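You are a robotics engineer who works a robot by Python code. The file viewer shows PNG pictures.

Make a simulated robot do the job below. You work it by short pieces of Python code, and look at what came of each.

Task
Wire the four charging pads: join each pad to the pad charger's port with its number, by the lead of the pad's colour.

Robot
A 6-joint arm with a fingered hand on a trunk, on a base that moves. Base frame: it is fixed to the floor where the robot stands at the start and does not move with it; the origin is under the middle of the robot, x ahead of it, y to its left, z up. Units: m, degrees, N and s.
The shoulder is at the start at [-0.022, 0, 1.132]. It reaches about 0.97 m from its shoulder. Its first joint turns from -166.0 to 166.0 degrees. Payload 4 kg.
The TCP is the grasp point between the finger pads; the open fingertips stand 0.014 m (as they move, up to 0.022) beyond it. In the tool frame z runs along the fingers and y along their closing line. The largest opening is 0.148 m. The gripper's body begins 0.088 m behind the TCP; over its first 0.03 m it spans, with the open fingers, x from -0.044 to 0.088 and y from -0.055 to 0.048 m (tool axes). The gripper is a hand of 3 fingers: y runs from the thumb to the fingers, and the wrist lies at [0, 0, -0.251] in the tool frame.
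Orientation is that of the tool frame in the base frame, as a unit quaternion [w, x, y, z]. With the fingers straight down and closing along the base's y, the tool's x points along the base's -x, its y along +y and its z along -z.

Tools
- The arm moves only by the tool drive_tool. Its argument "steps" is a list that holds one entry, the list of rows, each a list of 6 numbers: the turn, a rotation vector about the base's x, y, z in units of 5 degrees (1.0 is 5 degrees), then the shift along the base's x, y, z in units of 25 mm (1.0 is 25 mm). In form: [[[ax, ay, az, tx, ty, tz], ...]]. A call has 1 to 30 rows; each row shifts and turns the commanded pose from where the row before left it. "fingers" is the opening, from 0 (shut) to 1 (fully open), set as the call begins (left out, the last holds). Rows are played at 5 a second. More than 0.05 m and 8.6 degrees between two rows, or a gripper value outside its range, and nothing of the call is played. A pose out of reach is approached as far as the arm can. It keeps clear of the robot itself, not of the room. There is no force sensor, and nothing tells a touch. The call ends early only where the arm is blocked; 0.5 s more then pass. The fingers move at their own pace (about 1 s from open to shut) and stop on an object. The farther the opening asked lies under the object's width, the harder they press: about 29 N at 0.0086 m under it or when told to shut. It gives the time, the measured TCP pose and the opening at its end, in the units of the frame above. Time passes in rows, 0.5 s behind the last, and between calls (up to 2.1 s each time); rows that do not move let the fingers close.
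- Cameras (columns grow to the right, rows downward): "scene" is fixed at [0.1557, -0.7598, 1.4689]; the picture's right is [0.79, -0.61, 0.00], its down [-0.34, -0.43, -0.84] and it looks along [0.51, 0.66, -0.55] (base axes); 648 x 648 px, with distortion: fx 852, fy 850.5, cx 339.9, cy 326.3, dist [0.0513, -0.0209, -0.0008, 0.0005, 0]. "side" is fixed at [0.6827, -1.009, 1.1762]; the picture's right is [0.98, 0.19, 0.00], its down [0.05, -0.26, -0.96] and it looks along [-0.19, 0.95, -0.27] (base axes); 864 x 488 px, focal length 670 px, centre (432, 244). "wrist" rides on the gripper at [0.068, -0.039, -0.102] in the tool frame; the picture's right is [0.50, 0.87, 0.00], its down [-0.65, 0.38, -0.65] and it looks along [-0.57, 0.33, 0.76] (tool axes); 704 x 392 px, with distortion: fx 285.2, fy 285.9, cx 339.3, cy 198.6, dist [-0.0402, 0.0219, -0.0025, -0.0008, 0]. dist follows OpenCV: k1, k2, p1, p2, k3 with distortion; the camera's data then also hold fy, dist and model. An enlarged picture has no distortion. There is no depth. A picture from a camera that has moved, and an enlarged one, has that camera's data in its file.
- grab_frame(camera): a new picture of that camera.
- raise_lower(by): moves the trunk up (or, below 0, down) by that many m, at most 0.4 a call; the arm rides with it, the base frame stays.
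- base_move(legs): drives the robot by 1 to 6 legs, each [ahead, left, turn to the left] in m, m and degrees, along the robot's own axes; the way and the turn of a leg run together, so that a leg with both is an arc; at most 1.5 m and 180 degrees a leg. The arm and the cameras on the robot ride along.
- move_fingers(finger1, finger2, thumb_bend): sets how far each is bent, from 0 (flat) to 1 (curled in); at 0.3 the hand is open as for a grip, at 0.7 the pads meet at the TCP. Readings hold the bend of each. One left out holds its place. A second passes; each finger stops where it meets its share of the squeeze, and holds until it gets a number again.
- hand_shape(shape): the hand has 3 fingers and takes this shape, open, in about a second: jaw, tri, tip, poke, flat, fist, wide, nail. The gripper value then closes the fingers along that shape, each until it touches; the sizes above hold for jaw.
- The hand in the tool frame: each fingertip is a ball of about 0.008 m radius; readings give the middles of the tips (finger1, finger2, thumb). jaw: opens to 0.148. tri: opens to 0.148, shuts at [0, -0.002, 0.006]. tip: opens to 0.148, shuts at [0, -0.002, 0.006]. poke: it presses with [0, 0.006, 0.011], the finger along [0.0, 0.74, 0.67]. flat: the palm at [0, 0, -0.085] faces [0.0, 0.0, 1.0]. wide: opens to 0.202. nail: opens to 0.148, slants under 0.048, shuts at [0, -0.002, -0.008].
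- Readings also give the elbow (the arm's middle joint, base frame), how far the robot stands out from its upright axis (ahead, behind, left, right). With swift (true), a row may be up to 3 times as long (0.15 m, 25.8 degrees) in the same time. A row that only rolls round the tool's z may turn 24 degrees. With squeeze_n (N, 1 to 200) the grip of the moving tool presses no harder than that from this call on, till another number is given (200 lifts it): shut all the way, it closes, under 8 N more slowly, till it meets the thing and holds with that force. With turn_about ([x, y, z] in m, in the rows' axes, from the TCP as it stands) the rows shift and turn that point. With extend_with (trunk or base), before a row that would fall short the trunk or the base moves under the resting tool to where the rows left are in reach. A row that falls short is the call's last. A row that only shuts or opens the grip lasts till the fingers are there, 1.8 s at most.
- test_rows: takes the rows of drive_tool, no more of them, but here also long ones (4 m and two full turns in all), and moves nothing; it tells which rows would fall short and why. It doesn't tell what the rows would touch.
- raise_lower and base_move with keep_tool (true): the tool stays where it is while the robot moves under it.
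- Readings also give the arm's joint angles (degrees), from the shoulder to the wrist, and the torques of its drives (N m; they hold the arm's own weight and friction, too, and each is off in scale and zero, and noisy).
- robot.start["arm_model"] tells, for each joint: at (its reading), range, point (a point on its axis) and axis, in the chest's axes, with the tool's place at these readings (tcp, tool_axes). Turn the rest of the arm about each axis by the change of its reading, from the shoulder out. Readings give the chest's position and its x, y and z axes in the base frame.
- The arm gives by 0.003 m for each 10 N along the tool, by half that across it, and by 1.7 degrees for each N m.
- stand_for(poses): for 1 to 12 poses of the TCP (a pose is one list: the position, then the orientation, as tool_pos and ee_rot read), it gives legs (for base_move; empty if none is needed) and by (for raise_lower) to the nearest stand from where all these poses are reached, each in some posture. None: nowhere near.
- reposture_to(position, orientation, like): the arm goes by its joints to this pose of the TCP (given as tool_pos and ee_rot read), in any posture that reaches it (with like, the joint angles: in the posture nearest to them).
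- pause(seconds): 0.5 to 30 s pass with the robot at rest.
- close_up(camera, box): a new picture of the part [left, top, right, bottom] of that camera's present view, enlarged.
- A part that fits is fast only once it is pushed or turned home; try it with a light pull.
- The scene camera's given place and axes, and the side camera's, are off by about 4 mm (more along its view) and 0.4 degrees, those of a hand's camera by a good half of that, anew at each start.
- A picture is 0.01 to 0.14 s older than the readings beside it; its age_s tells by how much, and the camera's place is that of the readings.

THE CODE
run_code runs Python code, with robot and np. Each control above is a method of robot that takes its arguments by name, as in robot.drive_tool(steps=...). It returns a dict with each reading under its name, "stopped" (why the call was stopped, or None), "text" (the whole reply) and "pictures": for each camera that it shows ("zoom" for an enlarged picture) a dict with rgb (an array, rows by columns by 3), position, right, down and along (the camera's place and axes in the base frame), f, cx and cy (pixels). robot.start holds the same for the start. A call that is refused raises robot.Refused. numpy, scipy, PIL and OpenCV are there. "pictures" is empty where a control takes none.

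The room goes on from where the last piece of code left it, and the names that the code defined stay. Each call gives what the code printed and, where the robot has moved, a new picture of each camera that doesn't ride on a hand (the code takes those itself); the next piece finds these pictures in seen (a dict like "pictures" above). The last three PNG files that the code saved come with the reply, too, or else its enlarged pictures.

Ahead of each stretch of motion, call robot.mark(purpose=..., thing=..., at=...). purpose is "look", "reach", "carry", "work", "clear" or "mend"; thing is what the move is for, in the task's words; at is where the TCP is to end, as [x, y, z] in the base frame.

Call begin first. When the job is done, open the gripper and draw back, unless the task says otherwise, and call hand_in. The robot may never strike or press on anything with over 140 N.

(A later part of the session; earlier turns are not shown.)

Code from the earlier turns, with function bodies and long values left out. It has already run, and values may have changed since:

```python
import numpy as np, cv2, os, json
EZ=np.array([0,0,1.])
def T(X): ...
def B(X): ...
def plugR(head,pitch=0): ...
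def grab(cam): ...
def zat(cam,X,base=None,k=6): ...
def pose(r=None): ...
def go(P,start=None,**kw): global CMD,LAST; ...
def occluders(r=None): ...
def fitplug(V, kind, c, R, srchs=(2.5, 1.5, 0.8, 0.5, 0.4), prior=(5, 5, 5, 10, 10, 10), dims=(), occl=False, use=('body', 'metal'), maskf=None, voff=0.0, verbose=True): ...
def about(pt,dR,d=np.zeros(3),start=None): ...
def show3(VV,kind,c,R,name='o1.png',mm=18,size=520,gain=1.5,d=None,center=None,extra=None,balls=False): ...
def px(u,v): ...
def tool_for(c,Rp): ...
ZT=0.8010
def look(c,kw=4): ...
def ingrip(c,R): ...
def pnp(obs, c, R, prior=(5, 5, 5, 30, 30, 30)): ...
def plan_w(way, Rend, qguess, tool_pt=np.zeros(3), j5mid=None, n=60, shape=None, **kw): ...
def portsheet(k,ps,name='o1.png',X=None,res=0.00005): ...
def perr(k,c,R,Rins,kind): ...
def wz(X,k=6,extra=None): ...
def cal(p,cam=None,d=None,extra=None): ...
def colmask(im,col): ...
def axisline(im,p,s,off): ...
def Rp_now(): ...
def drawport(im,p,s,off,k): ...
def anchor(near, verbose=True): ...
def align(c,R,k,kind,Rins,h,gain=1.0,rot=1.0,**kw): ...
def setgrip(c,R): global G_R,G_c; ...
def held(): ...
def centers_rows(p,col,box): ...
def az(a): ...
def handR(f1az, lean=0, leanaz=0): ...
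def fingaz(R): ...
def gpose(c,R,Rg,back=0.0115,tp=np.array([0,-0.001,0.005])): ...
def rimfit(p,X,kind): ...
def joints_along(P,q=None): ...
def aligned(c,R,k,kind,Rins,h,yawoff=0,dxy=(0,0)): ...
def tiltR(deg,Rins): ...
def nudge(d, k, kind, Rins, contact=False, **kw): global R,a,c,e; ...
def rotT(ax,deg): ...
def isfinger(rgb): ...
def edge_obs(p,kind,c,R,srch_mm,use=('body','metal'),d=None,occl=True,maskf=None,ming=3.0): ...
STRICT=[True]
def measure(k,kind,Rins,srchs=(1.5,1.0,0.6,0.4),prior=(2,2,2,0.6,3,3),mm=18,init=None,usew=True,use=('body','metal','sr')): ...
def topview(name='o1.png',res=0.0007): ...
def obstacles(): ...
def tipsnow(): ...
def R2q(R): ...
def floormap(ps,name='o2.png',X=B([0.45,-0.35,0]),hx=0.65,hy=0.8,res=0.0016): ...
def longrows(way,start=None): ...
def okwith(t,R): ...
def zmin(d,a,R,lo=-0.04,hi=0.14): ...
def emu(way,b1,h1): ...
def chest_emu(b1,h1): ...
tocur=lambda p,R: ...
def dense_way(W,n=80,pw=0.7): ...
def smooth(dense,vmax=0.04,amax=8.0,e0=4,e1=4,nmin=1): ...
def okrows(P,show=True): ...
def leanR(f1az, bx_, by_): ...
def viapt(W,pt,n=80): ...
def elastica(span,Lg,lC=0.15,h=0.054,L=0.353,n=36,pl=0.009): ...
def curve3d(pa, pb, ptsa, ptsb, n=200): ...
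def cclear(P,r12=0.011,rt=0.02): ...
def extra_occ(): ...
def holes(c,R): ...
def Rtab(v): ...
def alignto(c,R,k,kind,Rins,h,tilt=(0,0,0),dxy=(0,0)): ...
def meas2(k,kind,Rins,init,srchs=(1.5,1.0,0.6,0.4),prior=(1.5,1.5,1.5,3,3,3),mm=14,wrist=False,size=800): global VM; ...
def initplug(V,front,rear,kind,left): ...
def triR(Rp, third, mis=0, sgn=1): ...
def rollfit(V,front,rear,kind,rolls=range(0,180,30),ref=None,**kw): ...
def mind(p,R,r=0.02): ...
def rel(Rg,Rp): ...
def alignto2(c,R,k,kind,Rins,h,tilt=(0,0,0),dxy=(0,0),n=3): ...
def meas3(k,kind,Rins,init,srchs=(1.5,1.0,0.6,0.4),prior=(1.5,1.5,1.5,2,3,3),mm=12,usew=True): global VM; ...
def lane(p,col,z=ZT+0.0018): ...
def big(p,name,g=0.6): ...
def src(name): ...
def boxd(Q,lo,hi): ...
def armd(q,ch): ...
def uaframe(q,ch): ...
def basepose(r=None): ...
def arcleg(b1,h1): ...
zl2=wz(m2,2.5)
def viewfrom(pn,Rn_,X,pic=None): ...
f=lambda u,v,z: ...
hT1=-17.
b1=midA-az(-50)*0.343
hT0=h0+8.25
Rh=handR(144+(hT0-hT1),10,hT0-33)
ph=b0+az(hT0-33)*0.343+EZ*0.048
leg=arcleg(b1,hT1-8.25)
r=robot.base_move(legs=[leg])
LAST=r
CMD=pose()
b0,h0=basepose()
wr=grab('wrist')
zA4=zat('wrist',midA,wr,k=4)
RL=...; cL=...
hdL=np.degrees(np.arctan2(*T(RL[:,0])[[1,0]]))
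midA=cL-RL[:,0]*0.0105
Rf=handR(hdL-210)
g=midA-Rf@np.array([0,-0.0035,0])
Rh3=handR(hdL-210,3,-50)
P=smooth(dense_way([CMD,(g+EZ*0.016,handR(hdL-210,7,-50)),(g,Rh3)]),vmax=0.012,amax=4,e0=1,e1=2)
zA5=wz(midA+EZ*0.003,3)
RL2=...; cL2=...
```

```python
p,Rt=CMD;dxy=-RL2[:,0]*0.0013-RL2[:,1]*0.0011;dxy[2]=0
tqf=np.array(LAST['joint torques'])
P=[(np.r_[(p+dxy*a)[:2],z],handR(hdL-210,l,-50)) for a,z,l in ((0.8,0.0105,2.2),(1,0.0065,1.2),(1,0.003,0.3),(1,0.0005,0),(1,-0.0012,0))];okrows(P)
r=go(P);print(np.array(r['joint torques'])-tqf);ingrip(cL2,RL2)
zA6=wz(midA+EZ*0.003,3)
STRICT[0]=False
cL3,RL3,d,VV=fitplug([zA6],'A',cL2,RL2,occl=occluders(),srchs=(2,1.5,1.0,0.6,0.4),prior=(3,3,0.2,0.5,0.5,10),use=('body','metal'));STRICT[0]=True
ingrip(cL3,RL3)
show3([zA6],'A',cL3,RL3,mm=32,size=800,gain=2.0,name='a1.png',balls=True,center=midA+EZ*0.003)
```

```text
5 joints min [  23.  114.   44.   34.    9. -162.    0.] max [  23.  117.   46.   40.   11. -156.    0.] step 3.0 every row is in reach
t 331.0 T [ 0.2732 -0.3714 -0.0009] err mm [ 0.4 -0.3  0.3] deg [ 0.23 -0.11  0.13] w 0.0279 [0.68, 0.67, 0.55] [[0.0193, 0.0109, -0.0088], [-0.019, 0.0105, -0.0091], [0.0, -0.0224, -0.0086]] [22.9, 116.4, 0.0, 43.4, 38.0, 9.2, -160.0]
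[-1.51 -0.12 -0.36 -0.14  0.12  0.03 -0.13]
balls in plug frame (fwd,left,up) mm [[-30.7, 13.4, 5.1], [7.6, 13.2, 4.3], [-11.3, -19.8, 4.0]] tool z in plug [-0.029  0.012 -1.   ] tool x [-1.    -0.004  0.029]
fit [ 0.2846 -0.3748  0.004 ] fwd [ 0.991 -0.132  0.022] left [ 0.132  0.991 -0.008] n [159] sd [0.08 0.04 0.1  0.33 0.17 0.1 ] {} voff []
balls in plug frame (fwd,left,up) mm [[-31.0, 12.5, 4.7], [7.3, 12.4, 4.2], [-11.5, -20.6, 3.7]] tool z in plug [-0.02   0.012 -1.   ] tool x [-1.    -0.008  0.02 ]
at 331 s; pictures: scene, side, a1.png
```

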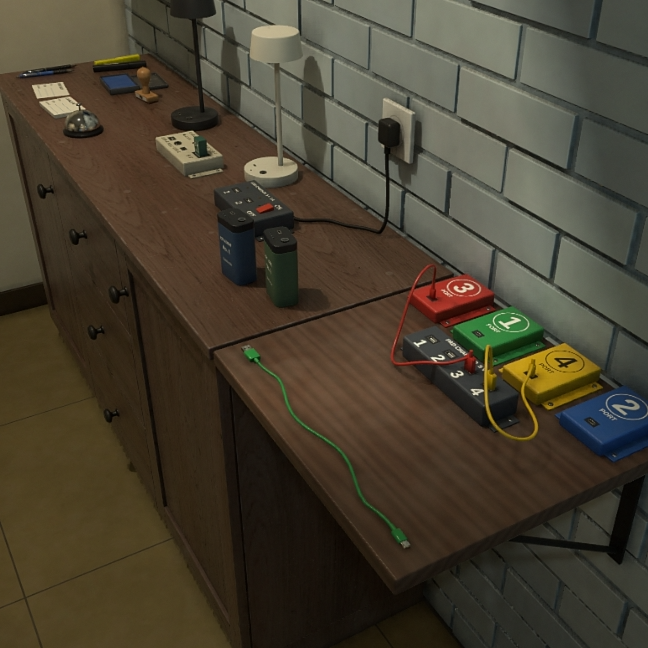

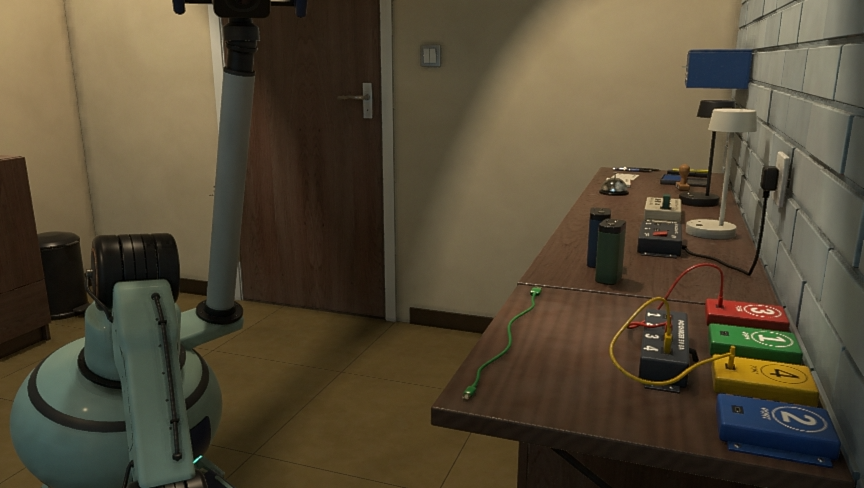

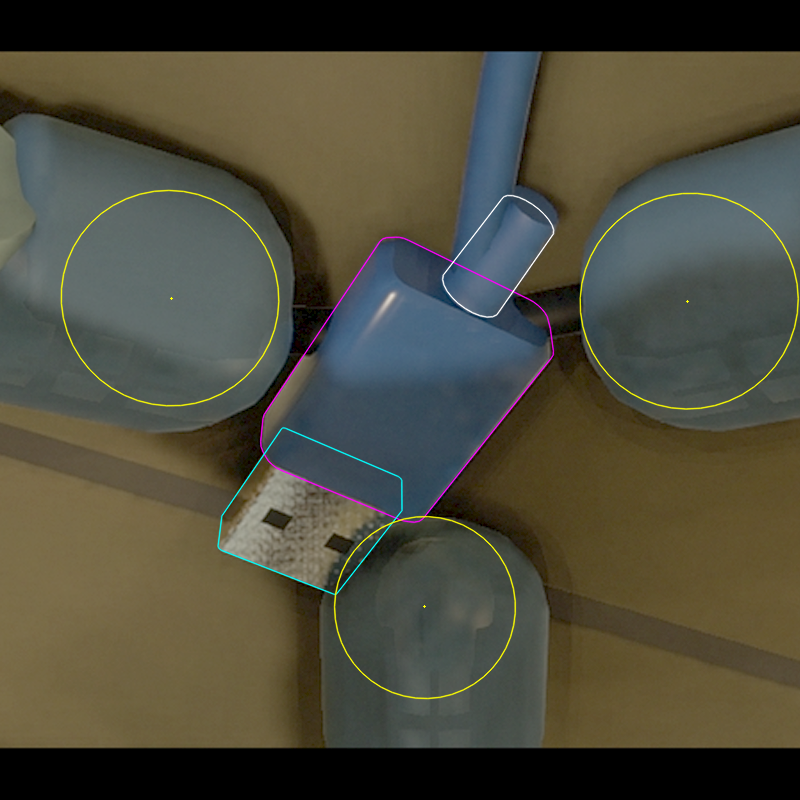

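```python
p,Rt=CMD;tq1=np.array(LAST['joint torques'])
P=[(p+RL2[:,0]*0.0008*np.array([1,1,0])+RL2[:,1]*0.0004*np.array([1,1,0])-EZ*0.0016,Rt)];okrows(P)
r=go(P);print(np.array(r['joint torques'])-tq1)
if not r['stopped']:
    r=go([CMD],fingers=0,squeeze_n=5);print(np.array(r['joint torques'])-tq1);ingrip(cL3,RL3)
    zcl=wz(midA+EZ*0.003,3)
    p,Rt=CMD
    robot.mark(purpose='mend',thing='blue lead: bring it back up to the shelf',at=list(map(float,B([0.74,0.11,1.2]))))
    r=go([(p+EZ*d,handR(hdL-210,l,-50)) for d,l in ((0.004,0),(0.011,1),(0.019,3.5),(0.027,6))])
    m2=pose()[0]+pose()[1]@np.array([0,-0.0035,-0.004]);zl=wz(m2,3)
    big(zcl,'a1.png');big(zl,'a2.png')
```

```text
1 joints min [  23.  117.   43.   36.    9. -158.    0.] max [  23.  117.   43.   36.    9. -158.    0.] step 0 every row is in reach
t 331.8 T [ 0.2747 -0.3706 -0.0015] err mm [1.1 0.3 1.3] deg [0.23 0.   0.13] w 0.0289 [0.68, 0.68, 0.56] [[0.0193, 0.0112, -0.0094], [-0.019, 0.0105, -0.0091], [0.0, -0.0224, -0.0086]] [22.9, 116.6, 0.0, 43.0, 37.0, 9.4, -158.8]
[ 0.23  0.93  0.22 -0.42 -0.14 -0.3   0.12]
t 332.5 T [ 0.2752 -0.373  -0.001 ] err mm [ 1.5 -2.1  1.8] deg [ 0.12 -0.11  0.13] w 0.0199 [0.7, 0.7, 0.59] [[0.0159, 0.0086, -0.0078], [-0.0149, 0.0095, -0.0078], [0.0002, -0.0181, -0.0086]] [22.9, 116.4, 0.0, 43.1, 37.0, 9.4, -158.9]
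[-0.07  2.87 -0.02  0.57 -0.03 -0.11  0.03]
balls in plug frame (fwd,left,up) mm [[-25.5, 9.0, 3.4], [5.3, 10.2, 2.8], [-9.6, -17.6, 3.6]] tool z in plug [-0.02  0.01 -1.  ] tool x [-1.    -0.008  0.02 ]
t 334.3 T [ 0.2736 -0.3696  0.025 ] err mm [-0.1  1.3  0.8] deg [-0.04 -0.04  0.12] w 0.0199 [0.71, 0.71, 0.57] [[0.015, 0.0079, -0.0092], [-0.0144, 0.0086, -0.0089], [0.0006, -0.0181, -0.0099]] [23.5, 111.7, 0.0, 47.7, 25.8, 15.0, -148.5]
at 334 s; pictures: scene, side, a1.png, a2.png
```

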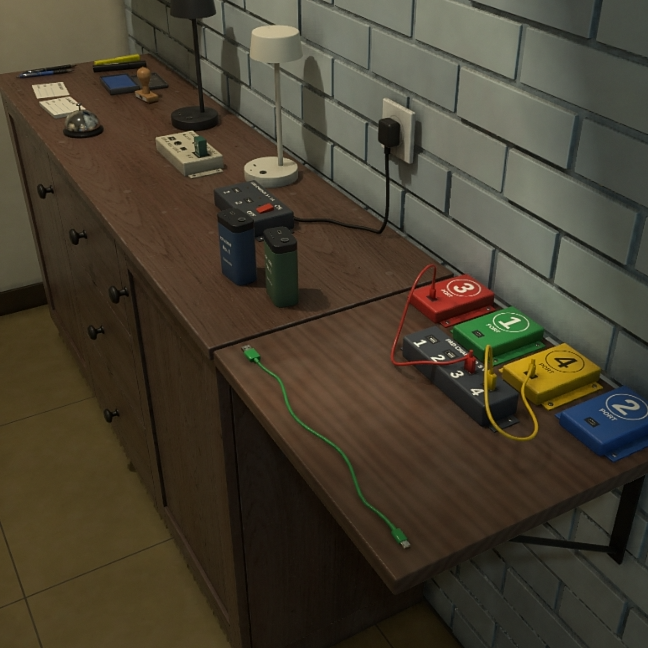

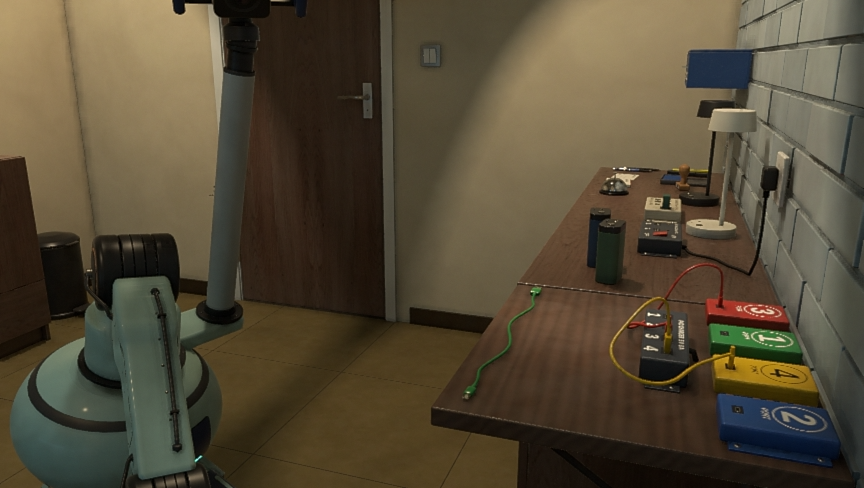

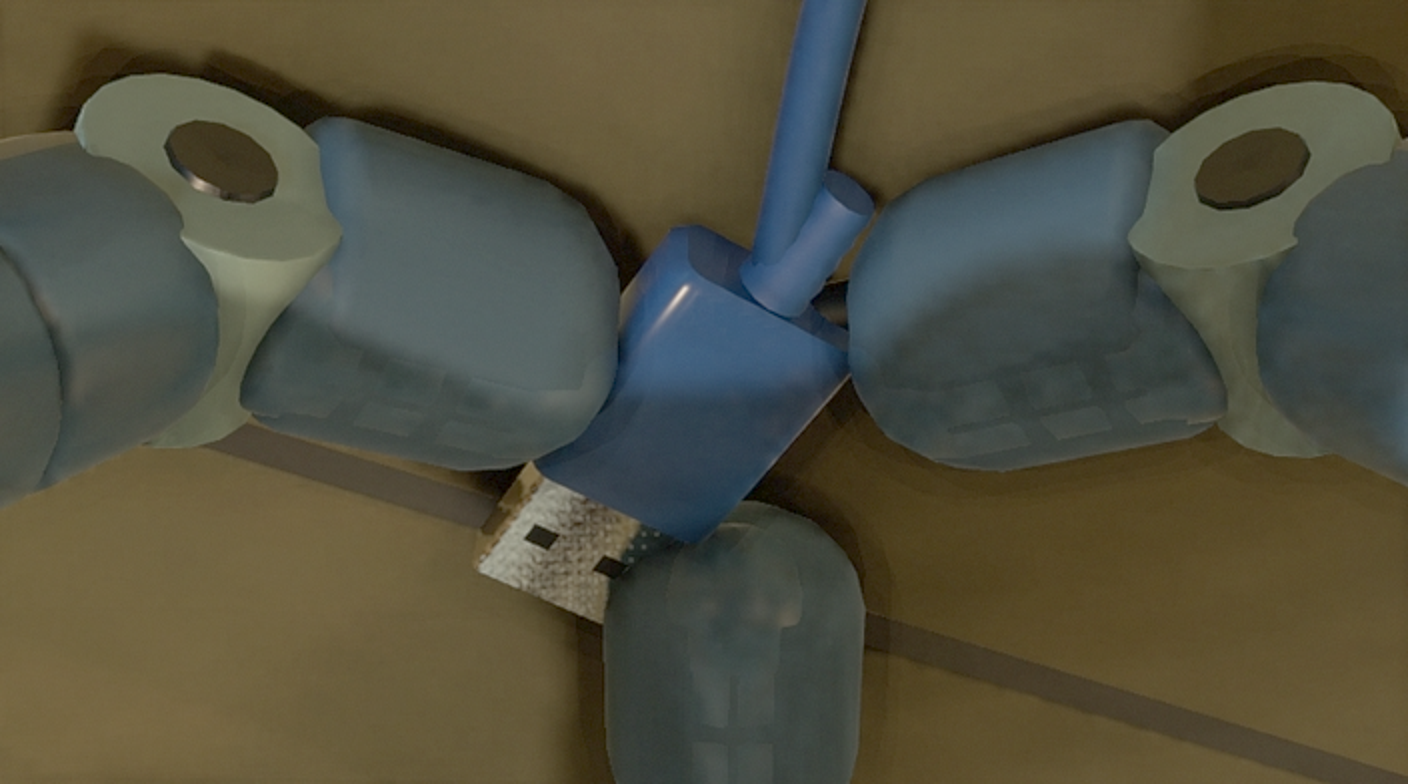

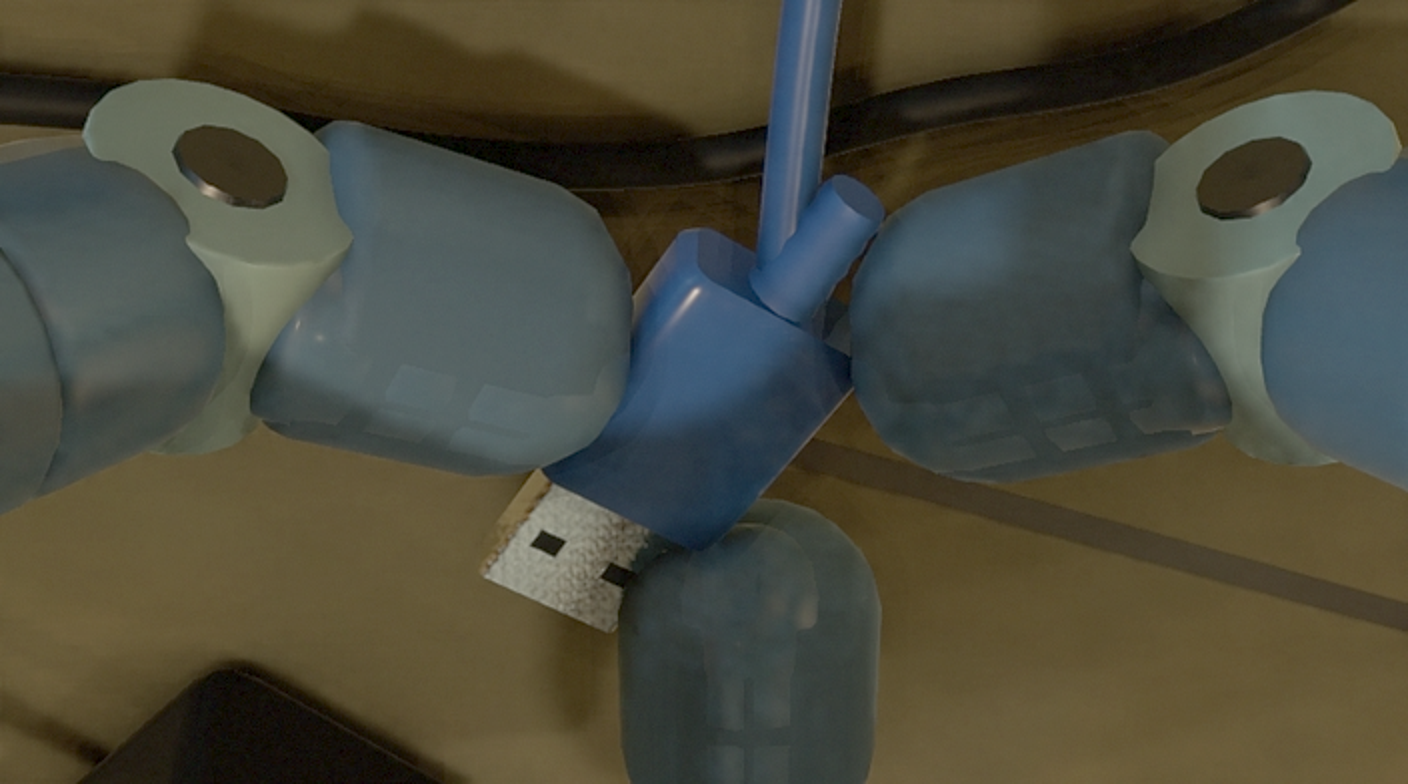

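```python
p,Rt=pose()
STRICT[0]=False
c5,R5,d,VV=fitplug([zl],'A',p+Rt@np.array([-0.0105,-0.002,-0.005]),Rt@np.diag([-1,1,-1.]),occl=occluders(),srchs=(2,1.5,1.0,0.6,0.4),prior=(2,2,2,10,10,10),use=('body','metal'));STRICT[0]=True
ingrip(c5,R5);g0=((c5-p)@Rt,Rt.T@R5);PINT=(c5-R5[:,0]*0.021-p)@Rt;print('pin in tool',PINT,'face',g0[0])
show3([zl],'A',c5,R5,mm=30,size=600,gain=2.0,name='a1.png',balls=True)
W=[CMD,(B([0.268,-0.385,0.12]),handR(143,10,-50)),(B([0.255,-0.41,0.28]),handR(145,10,-55)),(B([0.262,-0.425,0.45]),handR(150,10,-55))]
P=smooth(dense_way(W),vmax=0.034,amax=6,e0=4,e1=4);okrows(P);J=joints_along(P);print(J.round()[::2]);assert J[:,5].min()>-170
go(P)
p,Rt=pose();zl2=wz(p+Rt@np.array([0,-0.0035,-0.004]),3)
show3([zl2],'A',p+Rt@g0[0],Rt@g0[1],mm=30,size=600,gain=2.0,name='a2.png',balls=True)
wr=grab('wrist');big(wr,'a3.png')
```

```text
fit [ 0.2843 -0.3747  0.0282] fwd [ 0.989 -0.149 -0.006] left [0.148 0.983 0.112] n [97] sd [0.17 0.1  0.21 0.59 0.35 0.17] {} voff []
balls in plug frame (fwd,left,up) mm [[-25.8, 11.1, 6.2], [3.4, 12.4, 3.8], [-10.9, -14.5, 7.0]] tool z in plug [-0.072 -0.044 -0.996] tool x [-0.997 -0.019  0.072]
pin in tool [ 0.0099 -0.0031 -0.0028] face [-0.011  -0.0035 -0.0043]
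17 joints min [  24.   45.   49.   24.   12. -177.    0.] max [  36.  110.  114.   42.   22. -149.    0.] step 7.0 every row is in reach
[[  24.  110.   49.   27.   15. -149.    0.]
 [  25.  104.   59.   30.   14. -154.    0.]
 [  27.   94.   72.   32.   14. -159.    0.]
 [  29.   84.   84.   38.   13. -168.    0.]
 [  32.   74.   95.   42.   12. -175.    0.]
 [  34.   64.  104.   40.   14. -176.    0.]
 [  35.   54.  110.   32.   17. -171.    0.]
 [  36.   48.  113.   26.   20. -167.    0.]
 [  36.   45.  114.   24.   22. -166.    0.]]
Traceback (most recent call last):
  File "code263", line 8, in <module>
    P=smooth(dense_way(W),vmax=0.034,amax=6,e0=4,e1=4);okrows(P);J=joints_along(P);print(J.round()[::2]);assert J[:,5].min()>-170
                                                                                                                ^^^^^^^^^^^^^^^^^
AssertionError
at 334 s; pictures: scene, side, a1.png
```

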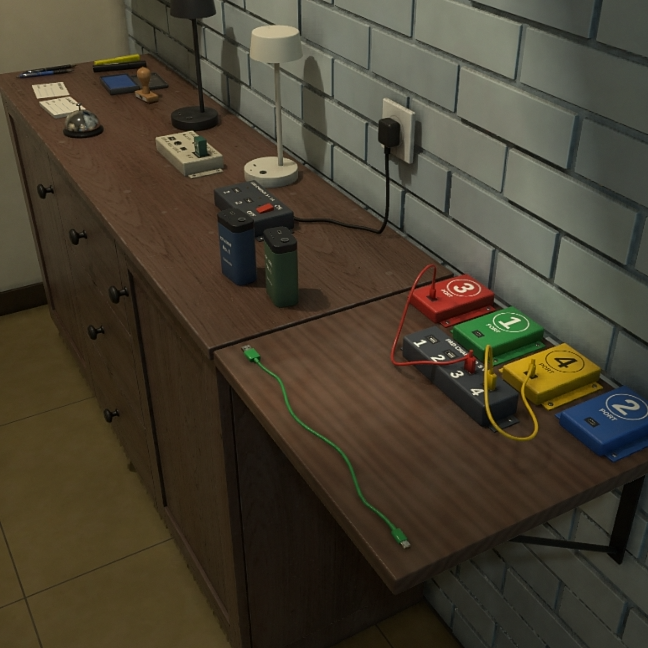

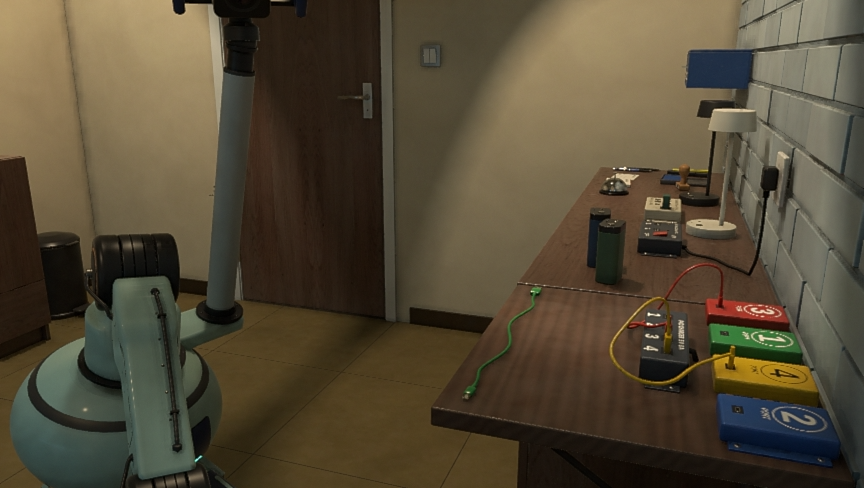

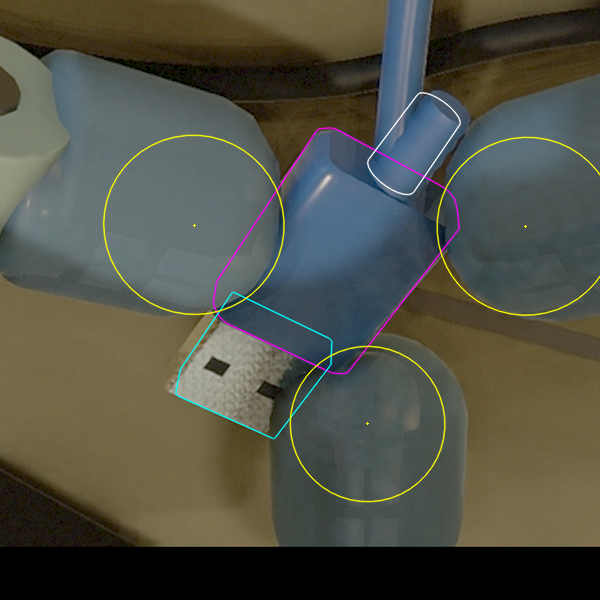

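```python
W=[CMD,(B([0.268,-0.385,0.12]),handR(142,10,-45)),(B([0.255,-0.41,0.28]),handR(141,11,-45)),(B([0.262,-0.425,0.45]),handR(141,10,-48))]
P=smooth(dense_way(W),vmax=0.034,amax=6,e0=4,e1=4);okrows(P);J=joints_along(P);assert J[:,5].min()>-168
go(P)
p,Rt=pose();zl2=wz(p+Rt@np.array([0,-0.0035,-0.004]),3)
big(zl2,'a2.png')
wr=grab('wrist');big(wr,'a3.png')
```

```text
17 joints min [  24.   45.   49.   21.   13. -161.    0.] max [  35.  110.  114.   31.   21. -149.    0.] step 7.0 every row is in reach
t 338.1 T [ 0.2611 -0.4248  0.4498] err mm [-0.9  0.2 -0.2] deg [0.08 0.02 0.16] w 0.0196 [0.71, 0.71, 0.57] [[0.0145, 0.0072, -0.0088], [-0.0136, 0.0081, -0.0076], [0.0006, -0.0181, -0.0099]] [35.3, 44.5, 0.0, 114.3, 20.7, 21.0, -153.4]
at 339 s; pictures: scene, side, a2.png, a3.png
```

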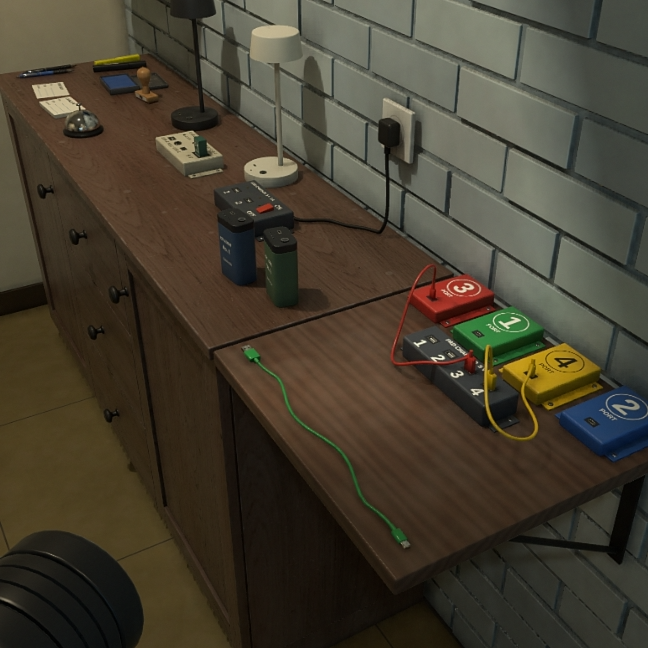

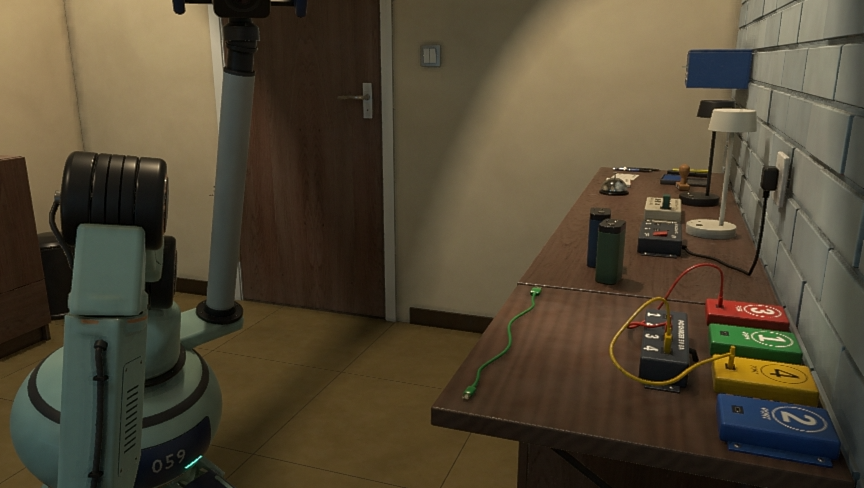

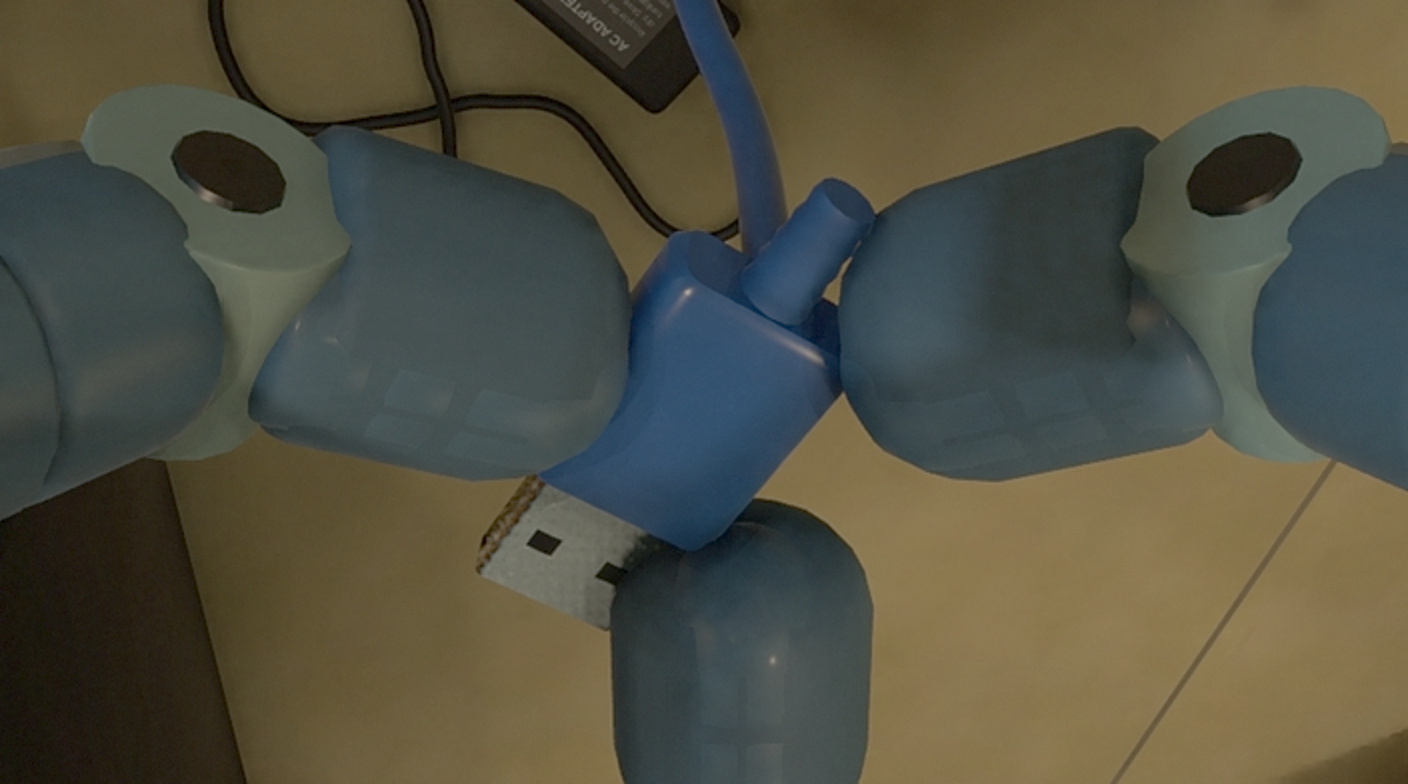

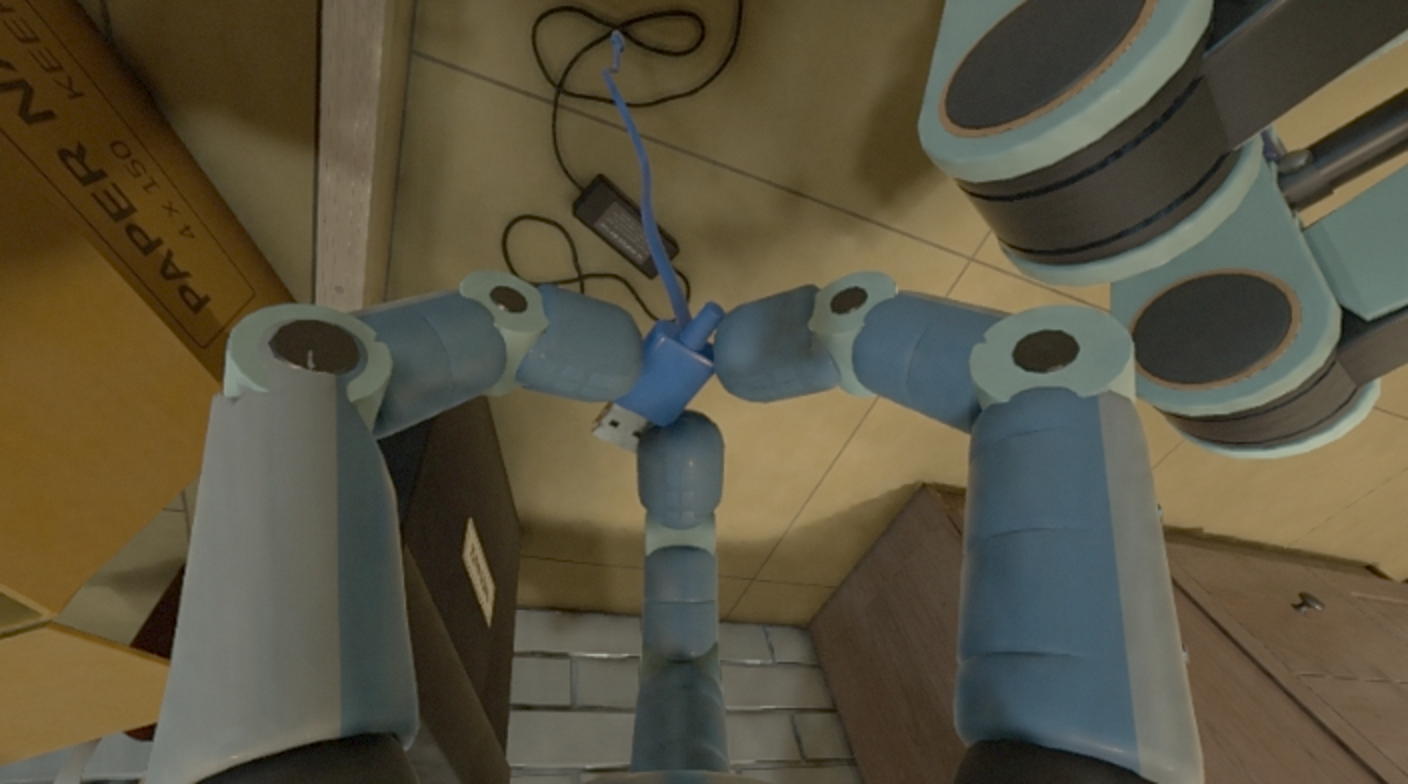

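```python
r=robot.raise_lower(by=0.23);LAST=r;print(r['stopped'],r['width'])
if r['width']>0.017:
    leg=arcleg(B([0.28,-0.05,0]),-18-8.25);print(leg)
    r=robot.base_move(legs=[leg]);LAST=r;CMD=pose();b0,h0=basepose();print(T(b0),h0+8.25,T(CMD[0]),r['width'],r['stopped'],fingaz(CMD[1]));print(r['text'])
    p,Rt=pose();zl2=wz(p+Rt@np.array([0,-0.0035,-0.004]),3);big(zl2,'a2.png')
```

```text
None 0.0191
[0.1948087935415406, 0.1275361453989547, -1.1499999999999986]
[ 0.2767 -0.0529  0.    ] -18.35 [ 0.4796 -0.3656  0.6806] 0.0197 None [140, 20, -100]
t: 346.0
tool_pos: [0.4222, -0.4306, 0.6806]
ee_rot: [-0.058, 0.158, 0.984, 0.065]
width: 0.0197
shape: nail
bend: [0.71, 0.71, 0.57]
fingertips: [[0.0153, 0.0083, -0.0078], [-0.0152, 0.0077, -0.0085], [0.0006, -0.0181, -0.0099]]
joint angles: [34.3, 48.3, 0.0, 111.1, 12.0, 23.1, -144.1]
joint torques: [1.45, -18.85, -0.65, -1.98, 0.17, 0.07, -0.01]
elbow: [0.4178, -0.3512, 1.2521]
trunk travel left (down, up): [-0.231, 0.085]
robot x, y, heading: [0.2662, -0.0921, -26.6]
stands out: [0.388, 0.3, 0.363, 0.319]
chest position: [0.2122, -0.0606, 1.0843]
chest axes: [[0.8837, -0.4378, -0.1655], [0.4439, 0.8961, 0.0], [0.1483, -0.0734, 0.9862]]
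at 346 s; pictures: scene, side, a2.png
```

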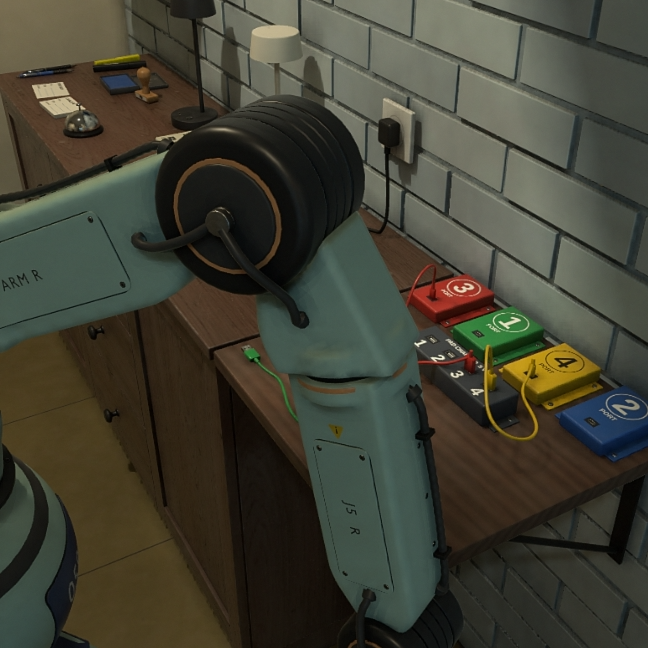

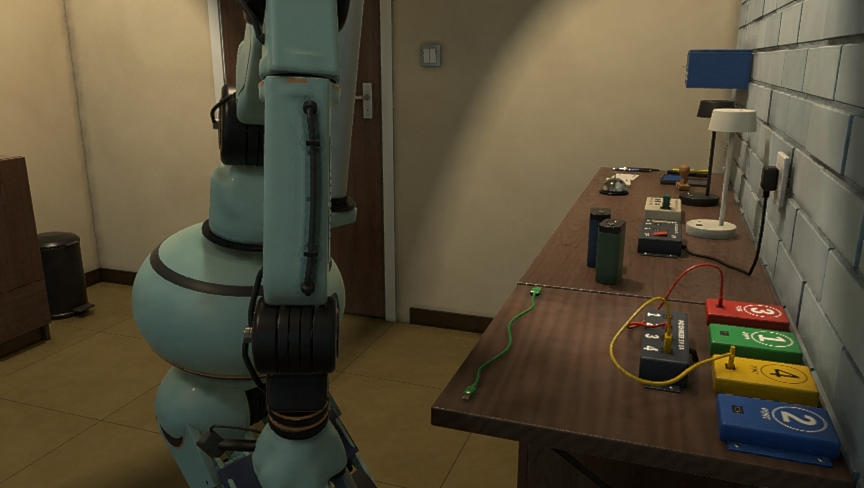

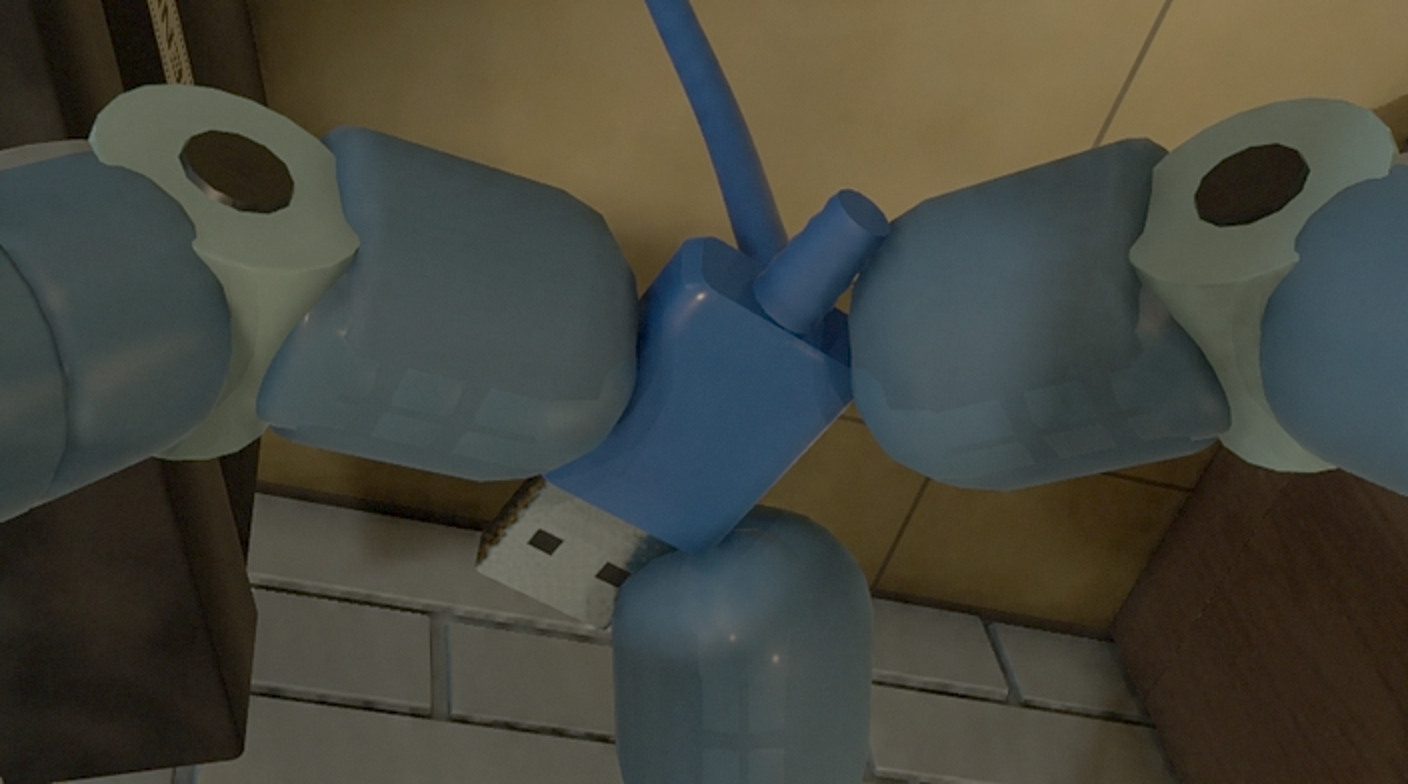

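```python
PINT=np.array([0.0102,-0.0028,-0.0038])
Rrel=handR(79,37,-65)
W=[(B([0.495,-0.35,0.93]),handR(125,10,-70)),(B([0.525,-0.26,1.15]),handR(105,12,-100)),(B([0.60,-0.07,1.208]),handR(90,14,-115)),(B([0.70,0.095,1.195]),handR(82,16,-115))]
P=smooth(viapt(W,PINT),vmax=0.04,amax=7,e0=3,e1=5);okrows(P);J=joints_along(P);print(J.round()[::3],J[-1].round())
W2_=[(B([0.70,0.06,1.155]),handR(81,17,-105)),(B([0.70,-0.125,1.02]),handR(80,22,-85)),(B([0.70,-0.245,0.885]),handR(79,31,-70)),(B([0.70,-0.290,0.803]),Rrel)]
print(robot.test_rows(steps=[longrows(P[2::3]+[P[-1]]+[(p-R@PINT,R) for p,R in W2_])])['text'][:100])
print([ (T(p+R@PINT)).round(3).tolist() for p,R in P if T(p+R@PINT)[0]>0.55][:3])
robot.mark(purpose='carry',thing='blue lead: lay it on the shelf, large plug just past the near edge',at=list(map(float,W2_[-1][0]-Rrel@PINT)))
go(P)
p,Rt=pose();c,R=p+Rt@g0[0],Rt@g0[1];V=[zat('scene',c),zat('side',c),wz(p+Rt@np.array([0,-0.0035,-0.004]),3)]
show3(V,'A',c,R,mm=32,size=620,gain=1.9,name='a1.png',balls=True)
```

```text
27 joints min [ -31.  -16.   91.    8.   24. -144.    0.] max [ 36.  47. 115.  15.  84. -12.   0.] step 10.0 every row is in reach
[[  35.   47.  112.   12.   24. -144.    0.]
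 [  35.   35.  115.   11.   33. -137.    0.]
 [  36.   20.  115.   11.   48. -129.    0.]
 [  36.    8.  111.   11.   64. -119.    0.]
 [  34.   -3.  106.   13.   78. -104.    0.]
 [  22.  -12.  104.   15.   84.  -81.    0.]
 [   1.  -16.  104.   14.   81.  -52.    0.]
 [ -19.  -10.   99.   11.   75.  -27.    0.]
 [ -29.   -3.   93.    9.   73.  -15.    0.]] [-31.  -1.  91.   8.  72. -12.   0.]
every row is in reach
fingertips at the last pose, as now bent (base frame): [[0.663, -0.386, 0.809]
[[0.56, -0.162, 1.197], [0.575, -0.126, 1.204], [0.591, -0.09, 1.207]]
t 355.2 T [0.708  0.0864 1.19  ] err mm [ 1.1 -1.3  0. ] deg [0.1  0.09 0.05] w 0.0189 [0.71, 0.71, 0.58] [[0.0151, 0.0065, -0.009], [-0.0138, 0.008, -0.008], [-0.0008, -0.0179, -0.0081]] [-30.6, -0.3, 0.0, 90.6, 8.5, 72.1, -12.3]
at 356 s; pictures: scene, side, a1.png
```

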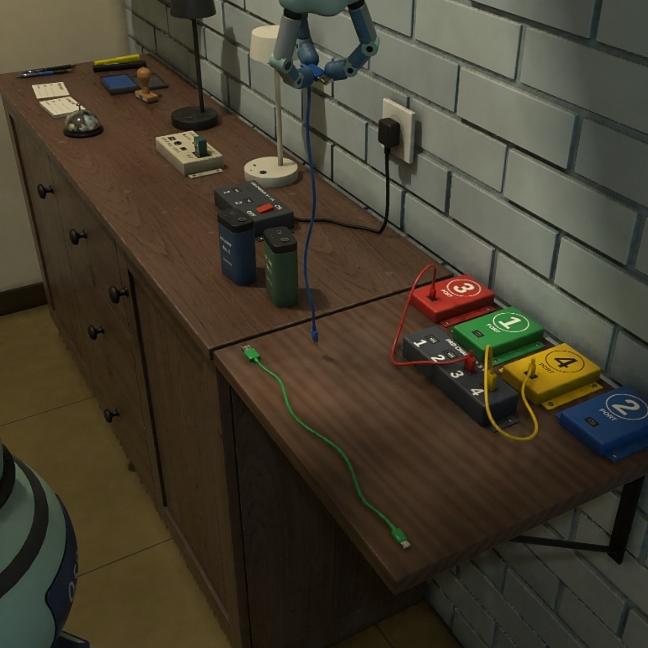

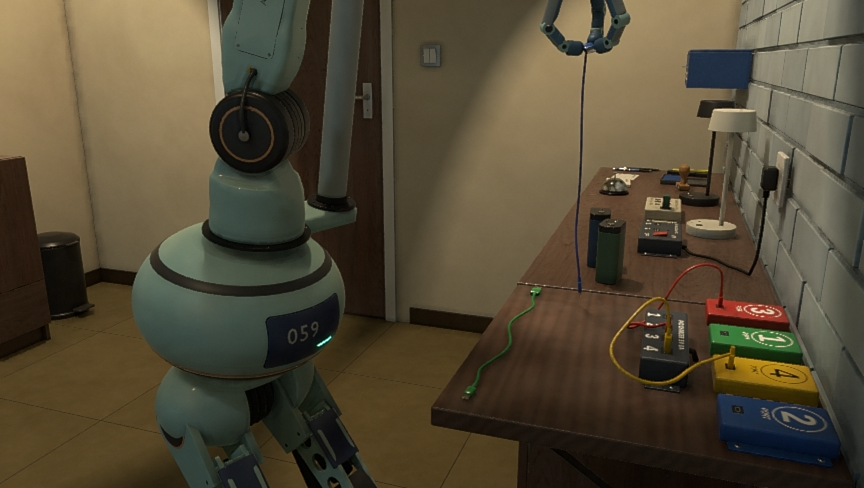

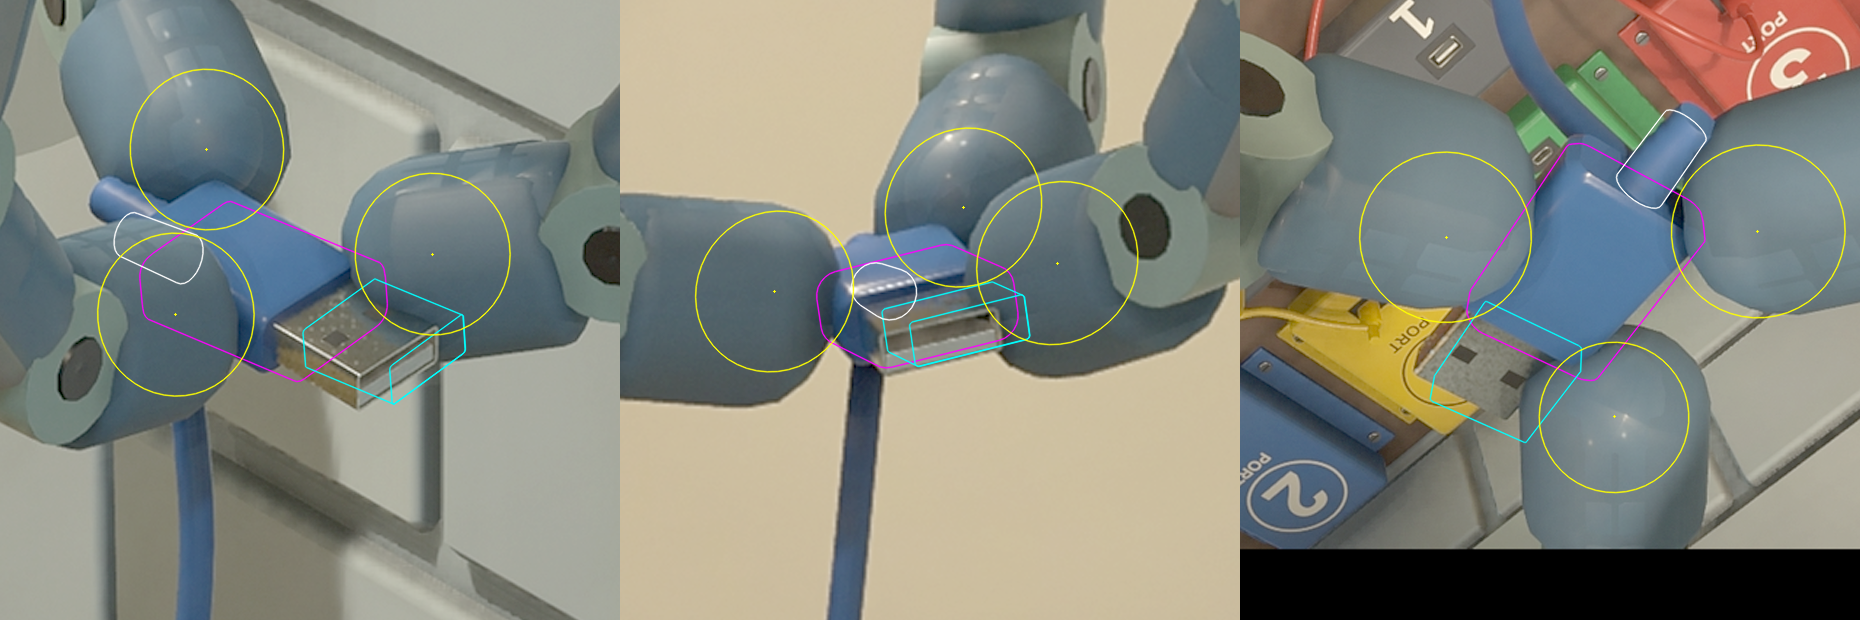

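```python
W2_=[(B([0.702,0.055,1.155]),handR(81,17,-105)),(B([0.702,-0.125,1.015]),handR(80,23,-85)),(B([0.702,-0.243,0.885]),handR(79,31,-70)),(B([0.702,-0.2895,0.803]),Rrel)]
P=smooth(viapt(W2_,PINT),vmax=0.03,e0=3,e1=6);okrows(P);cclear(P,0.017,0.018)
p,R=P[-1]
for nm,q in (('f1 ball',[0.015,0.008,-0.008]),('f1 link',[0.028,0.016,-0.010]),('f1 knuckle',[0.04,0.023,-0.012])): print(nm,(T(p+R@np.array(q))-[0,-0.268,ZT]).round(4))
go(P)
p,Rt=pose();pin=p+Rt@PINT;print(T(pin))
V=[zat('scene',pin,k=6),zat('side',pin,k=6),wz(pin,2)]
show3(V,'A',p+Rt@g0[0],Rt@g0[1],mm=45,size=620,gain=1.9,name='a1.png',center=pin)
```

```text
24 joints min [-30.  -1.  61.   9.  68. -64.   0.] max [ 19.  59. 100.  23.  85. -13.   0.] step 5.0 every row is in reach
cords: {'yellow': (np.float64(77.9), 'f1tip', 16)}
f1 ball [ 0.712  -0.0164  0.0089]
f1 link [ 0.7169 -0.0048  0.0178]
f1 knuckle [0.7211 0.0057 0.0261]
t 361.9 T [ 0.7081 -0.2951  0.7929] err mm [ 2.  -0.8 -0.8] deg [0.16 0.15 0.06] w 0.0167 [0.72, 0.71, 0.58] [[0.0119, 0.0066, -0.009], [-0.0126, 0.0098, -0.008], [-0.0007, -0.0171, -0.008]] [18.5, 59.7, 0.0, 60.0, 19.1, 85.8, -63.8]
[ 0.704  -0.2903  0.8022]
at 362 s; pictures: scene, side, a1.png
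```

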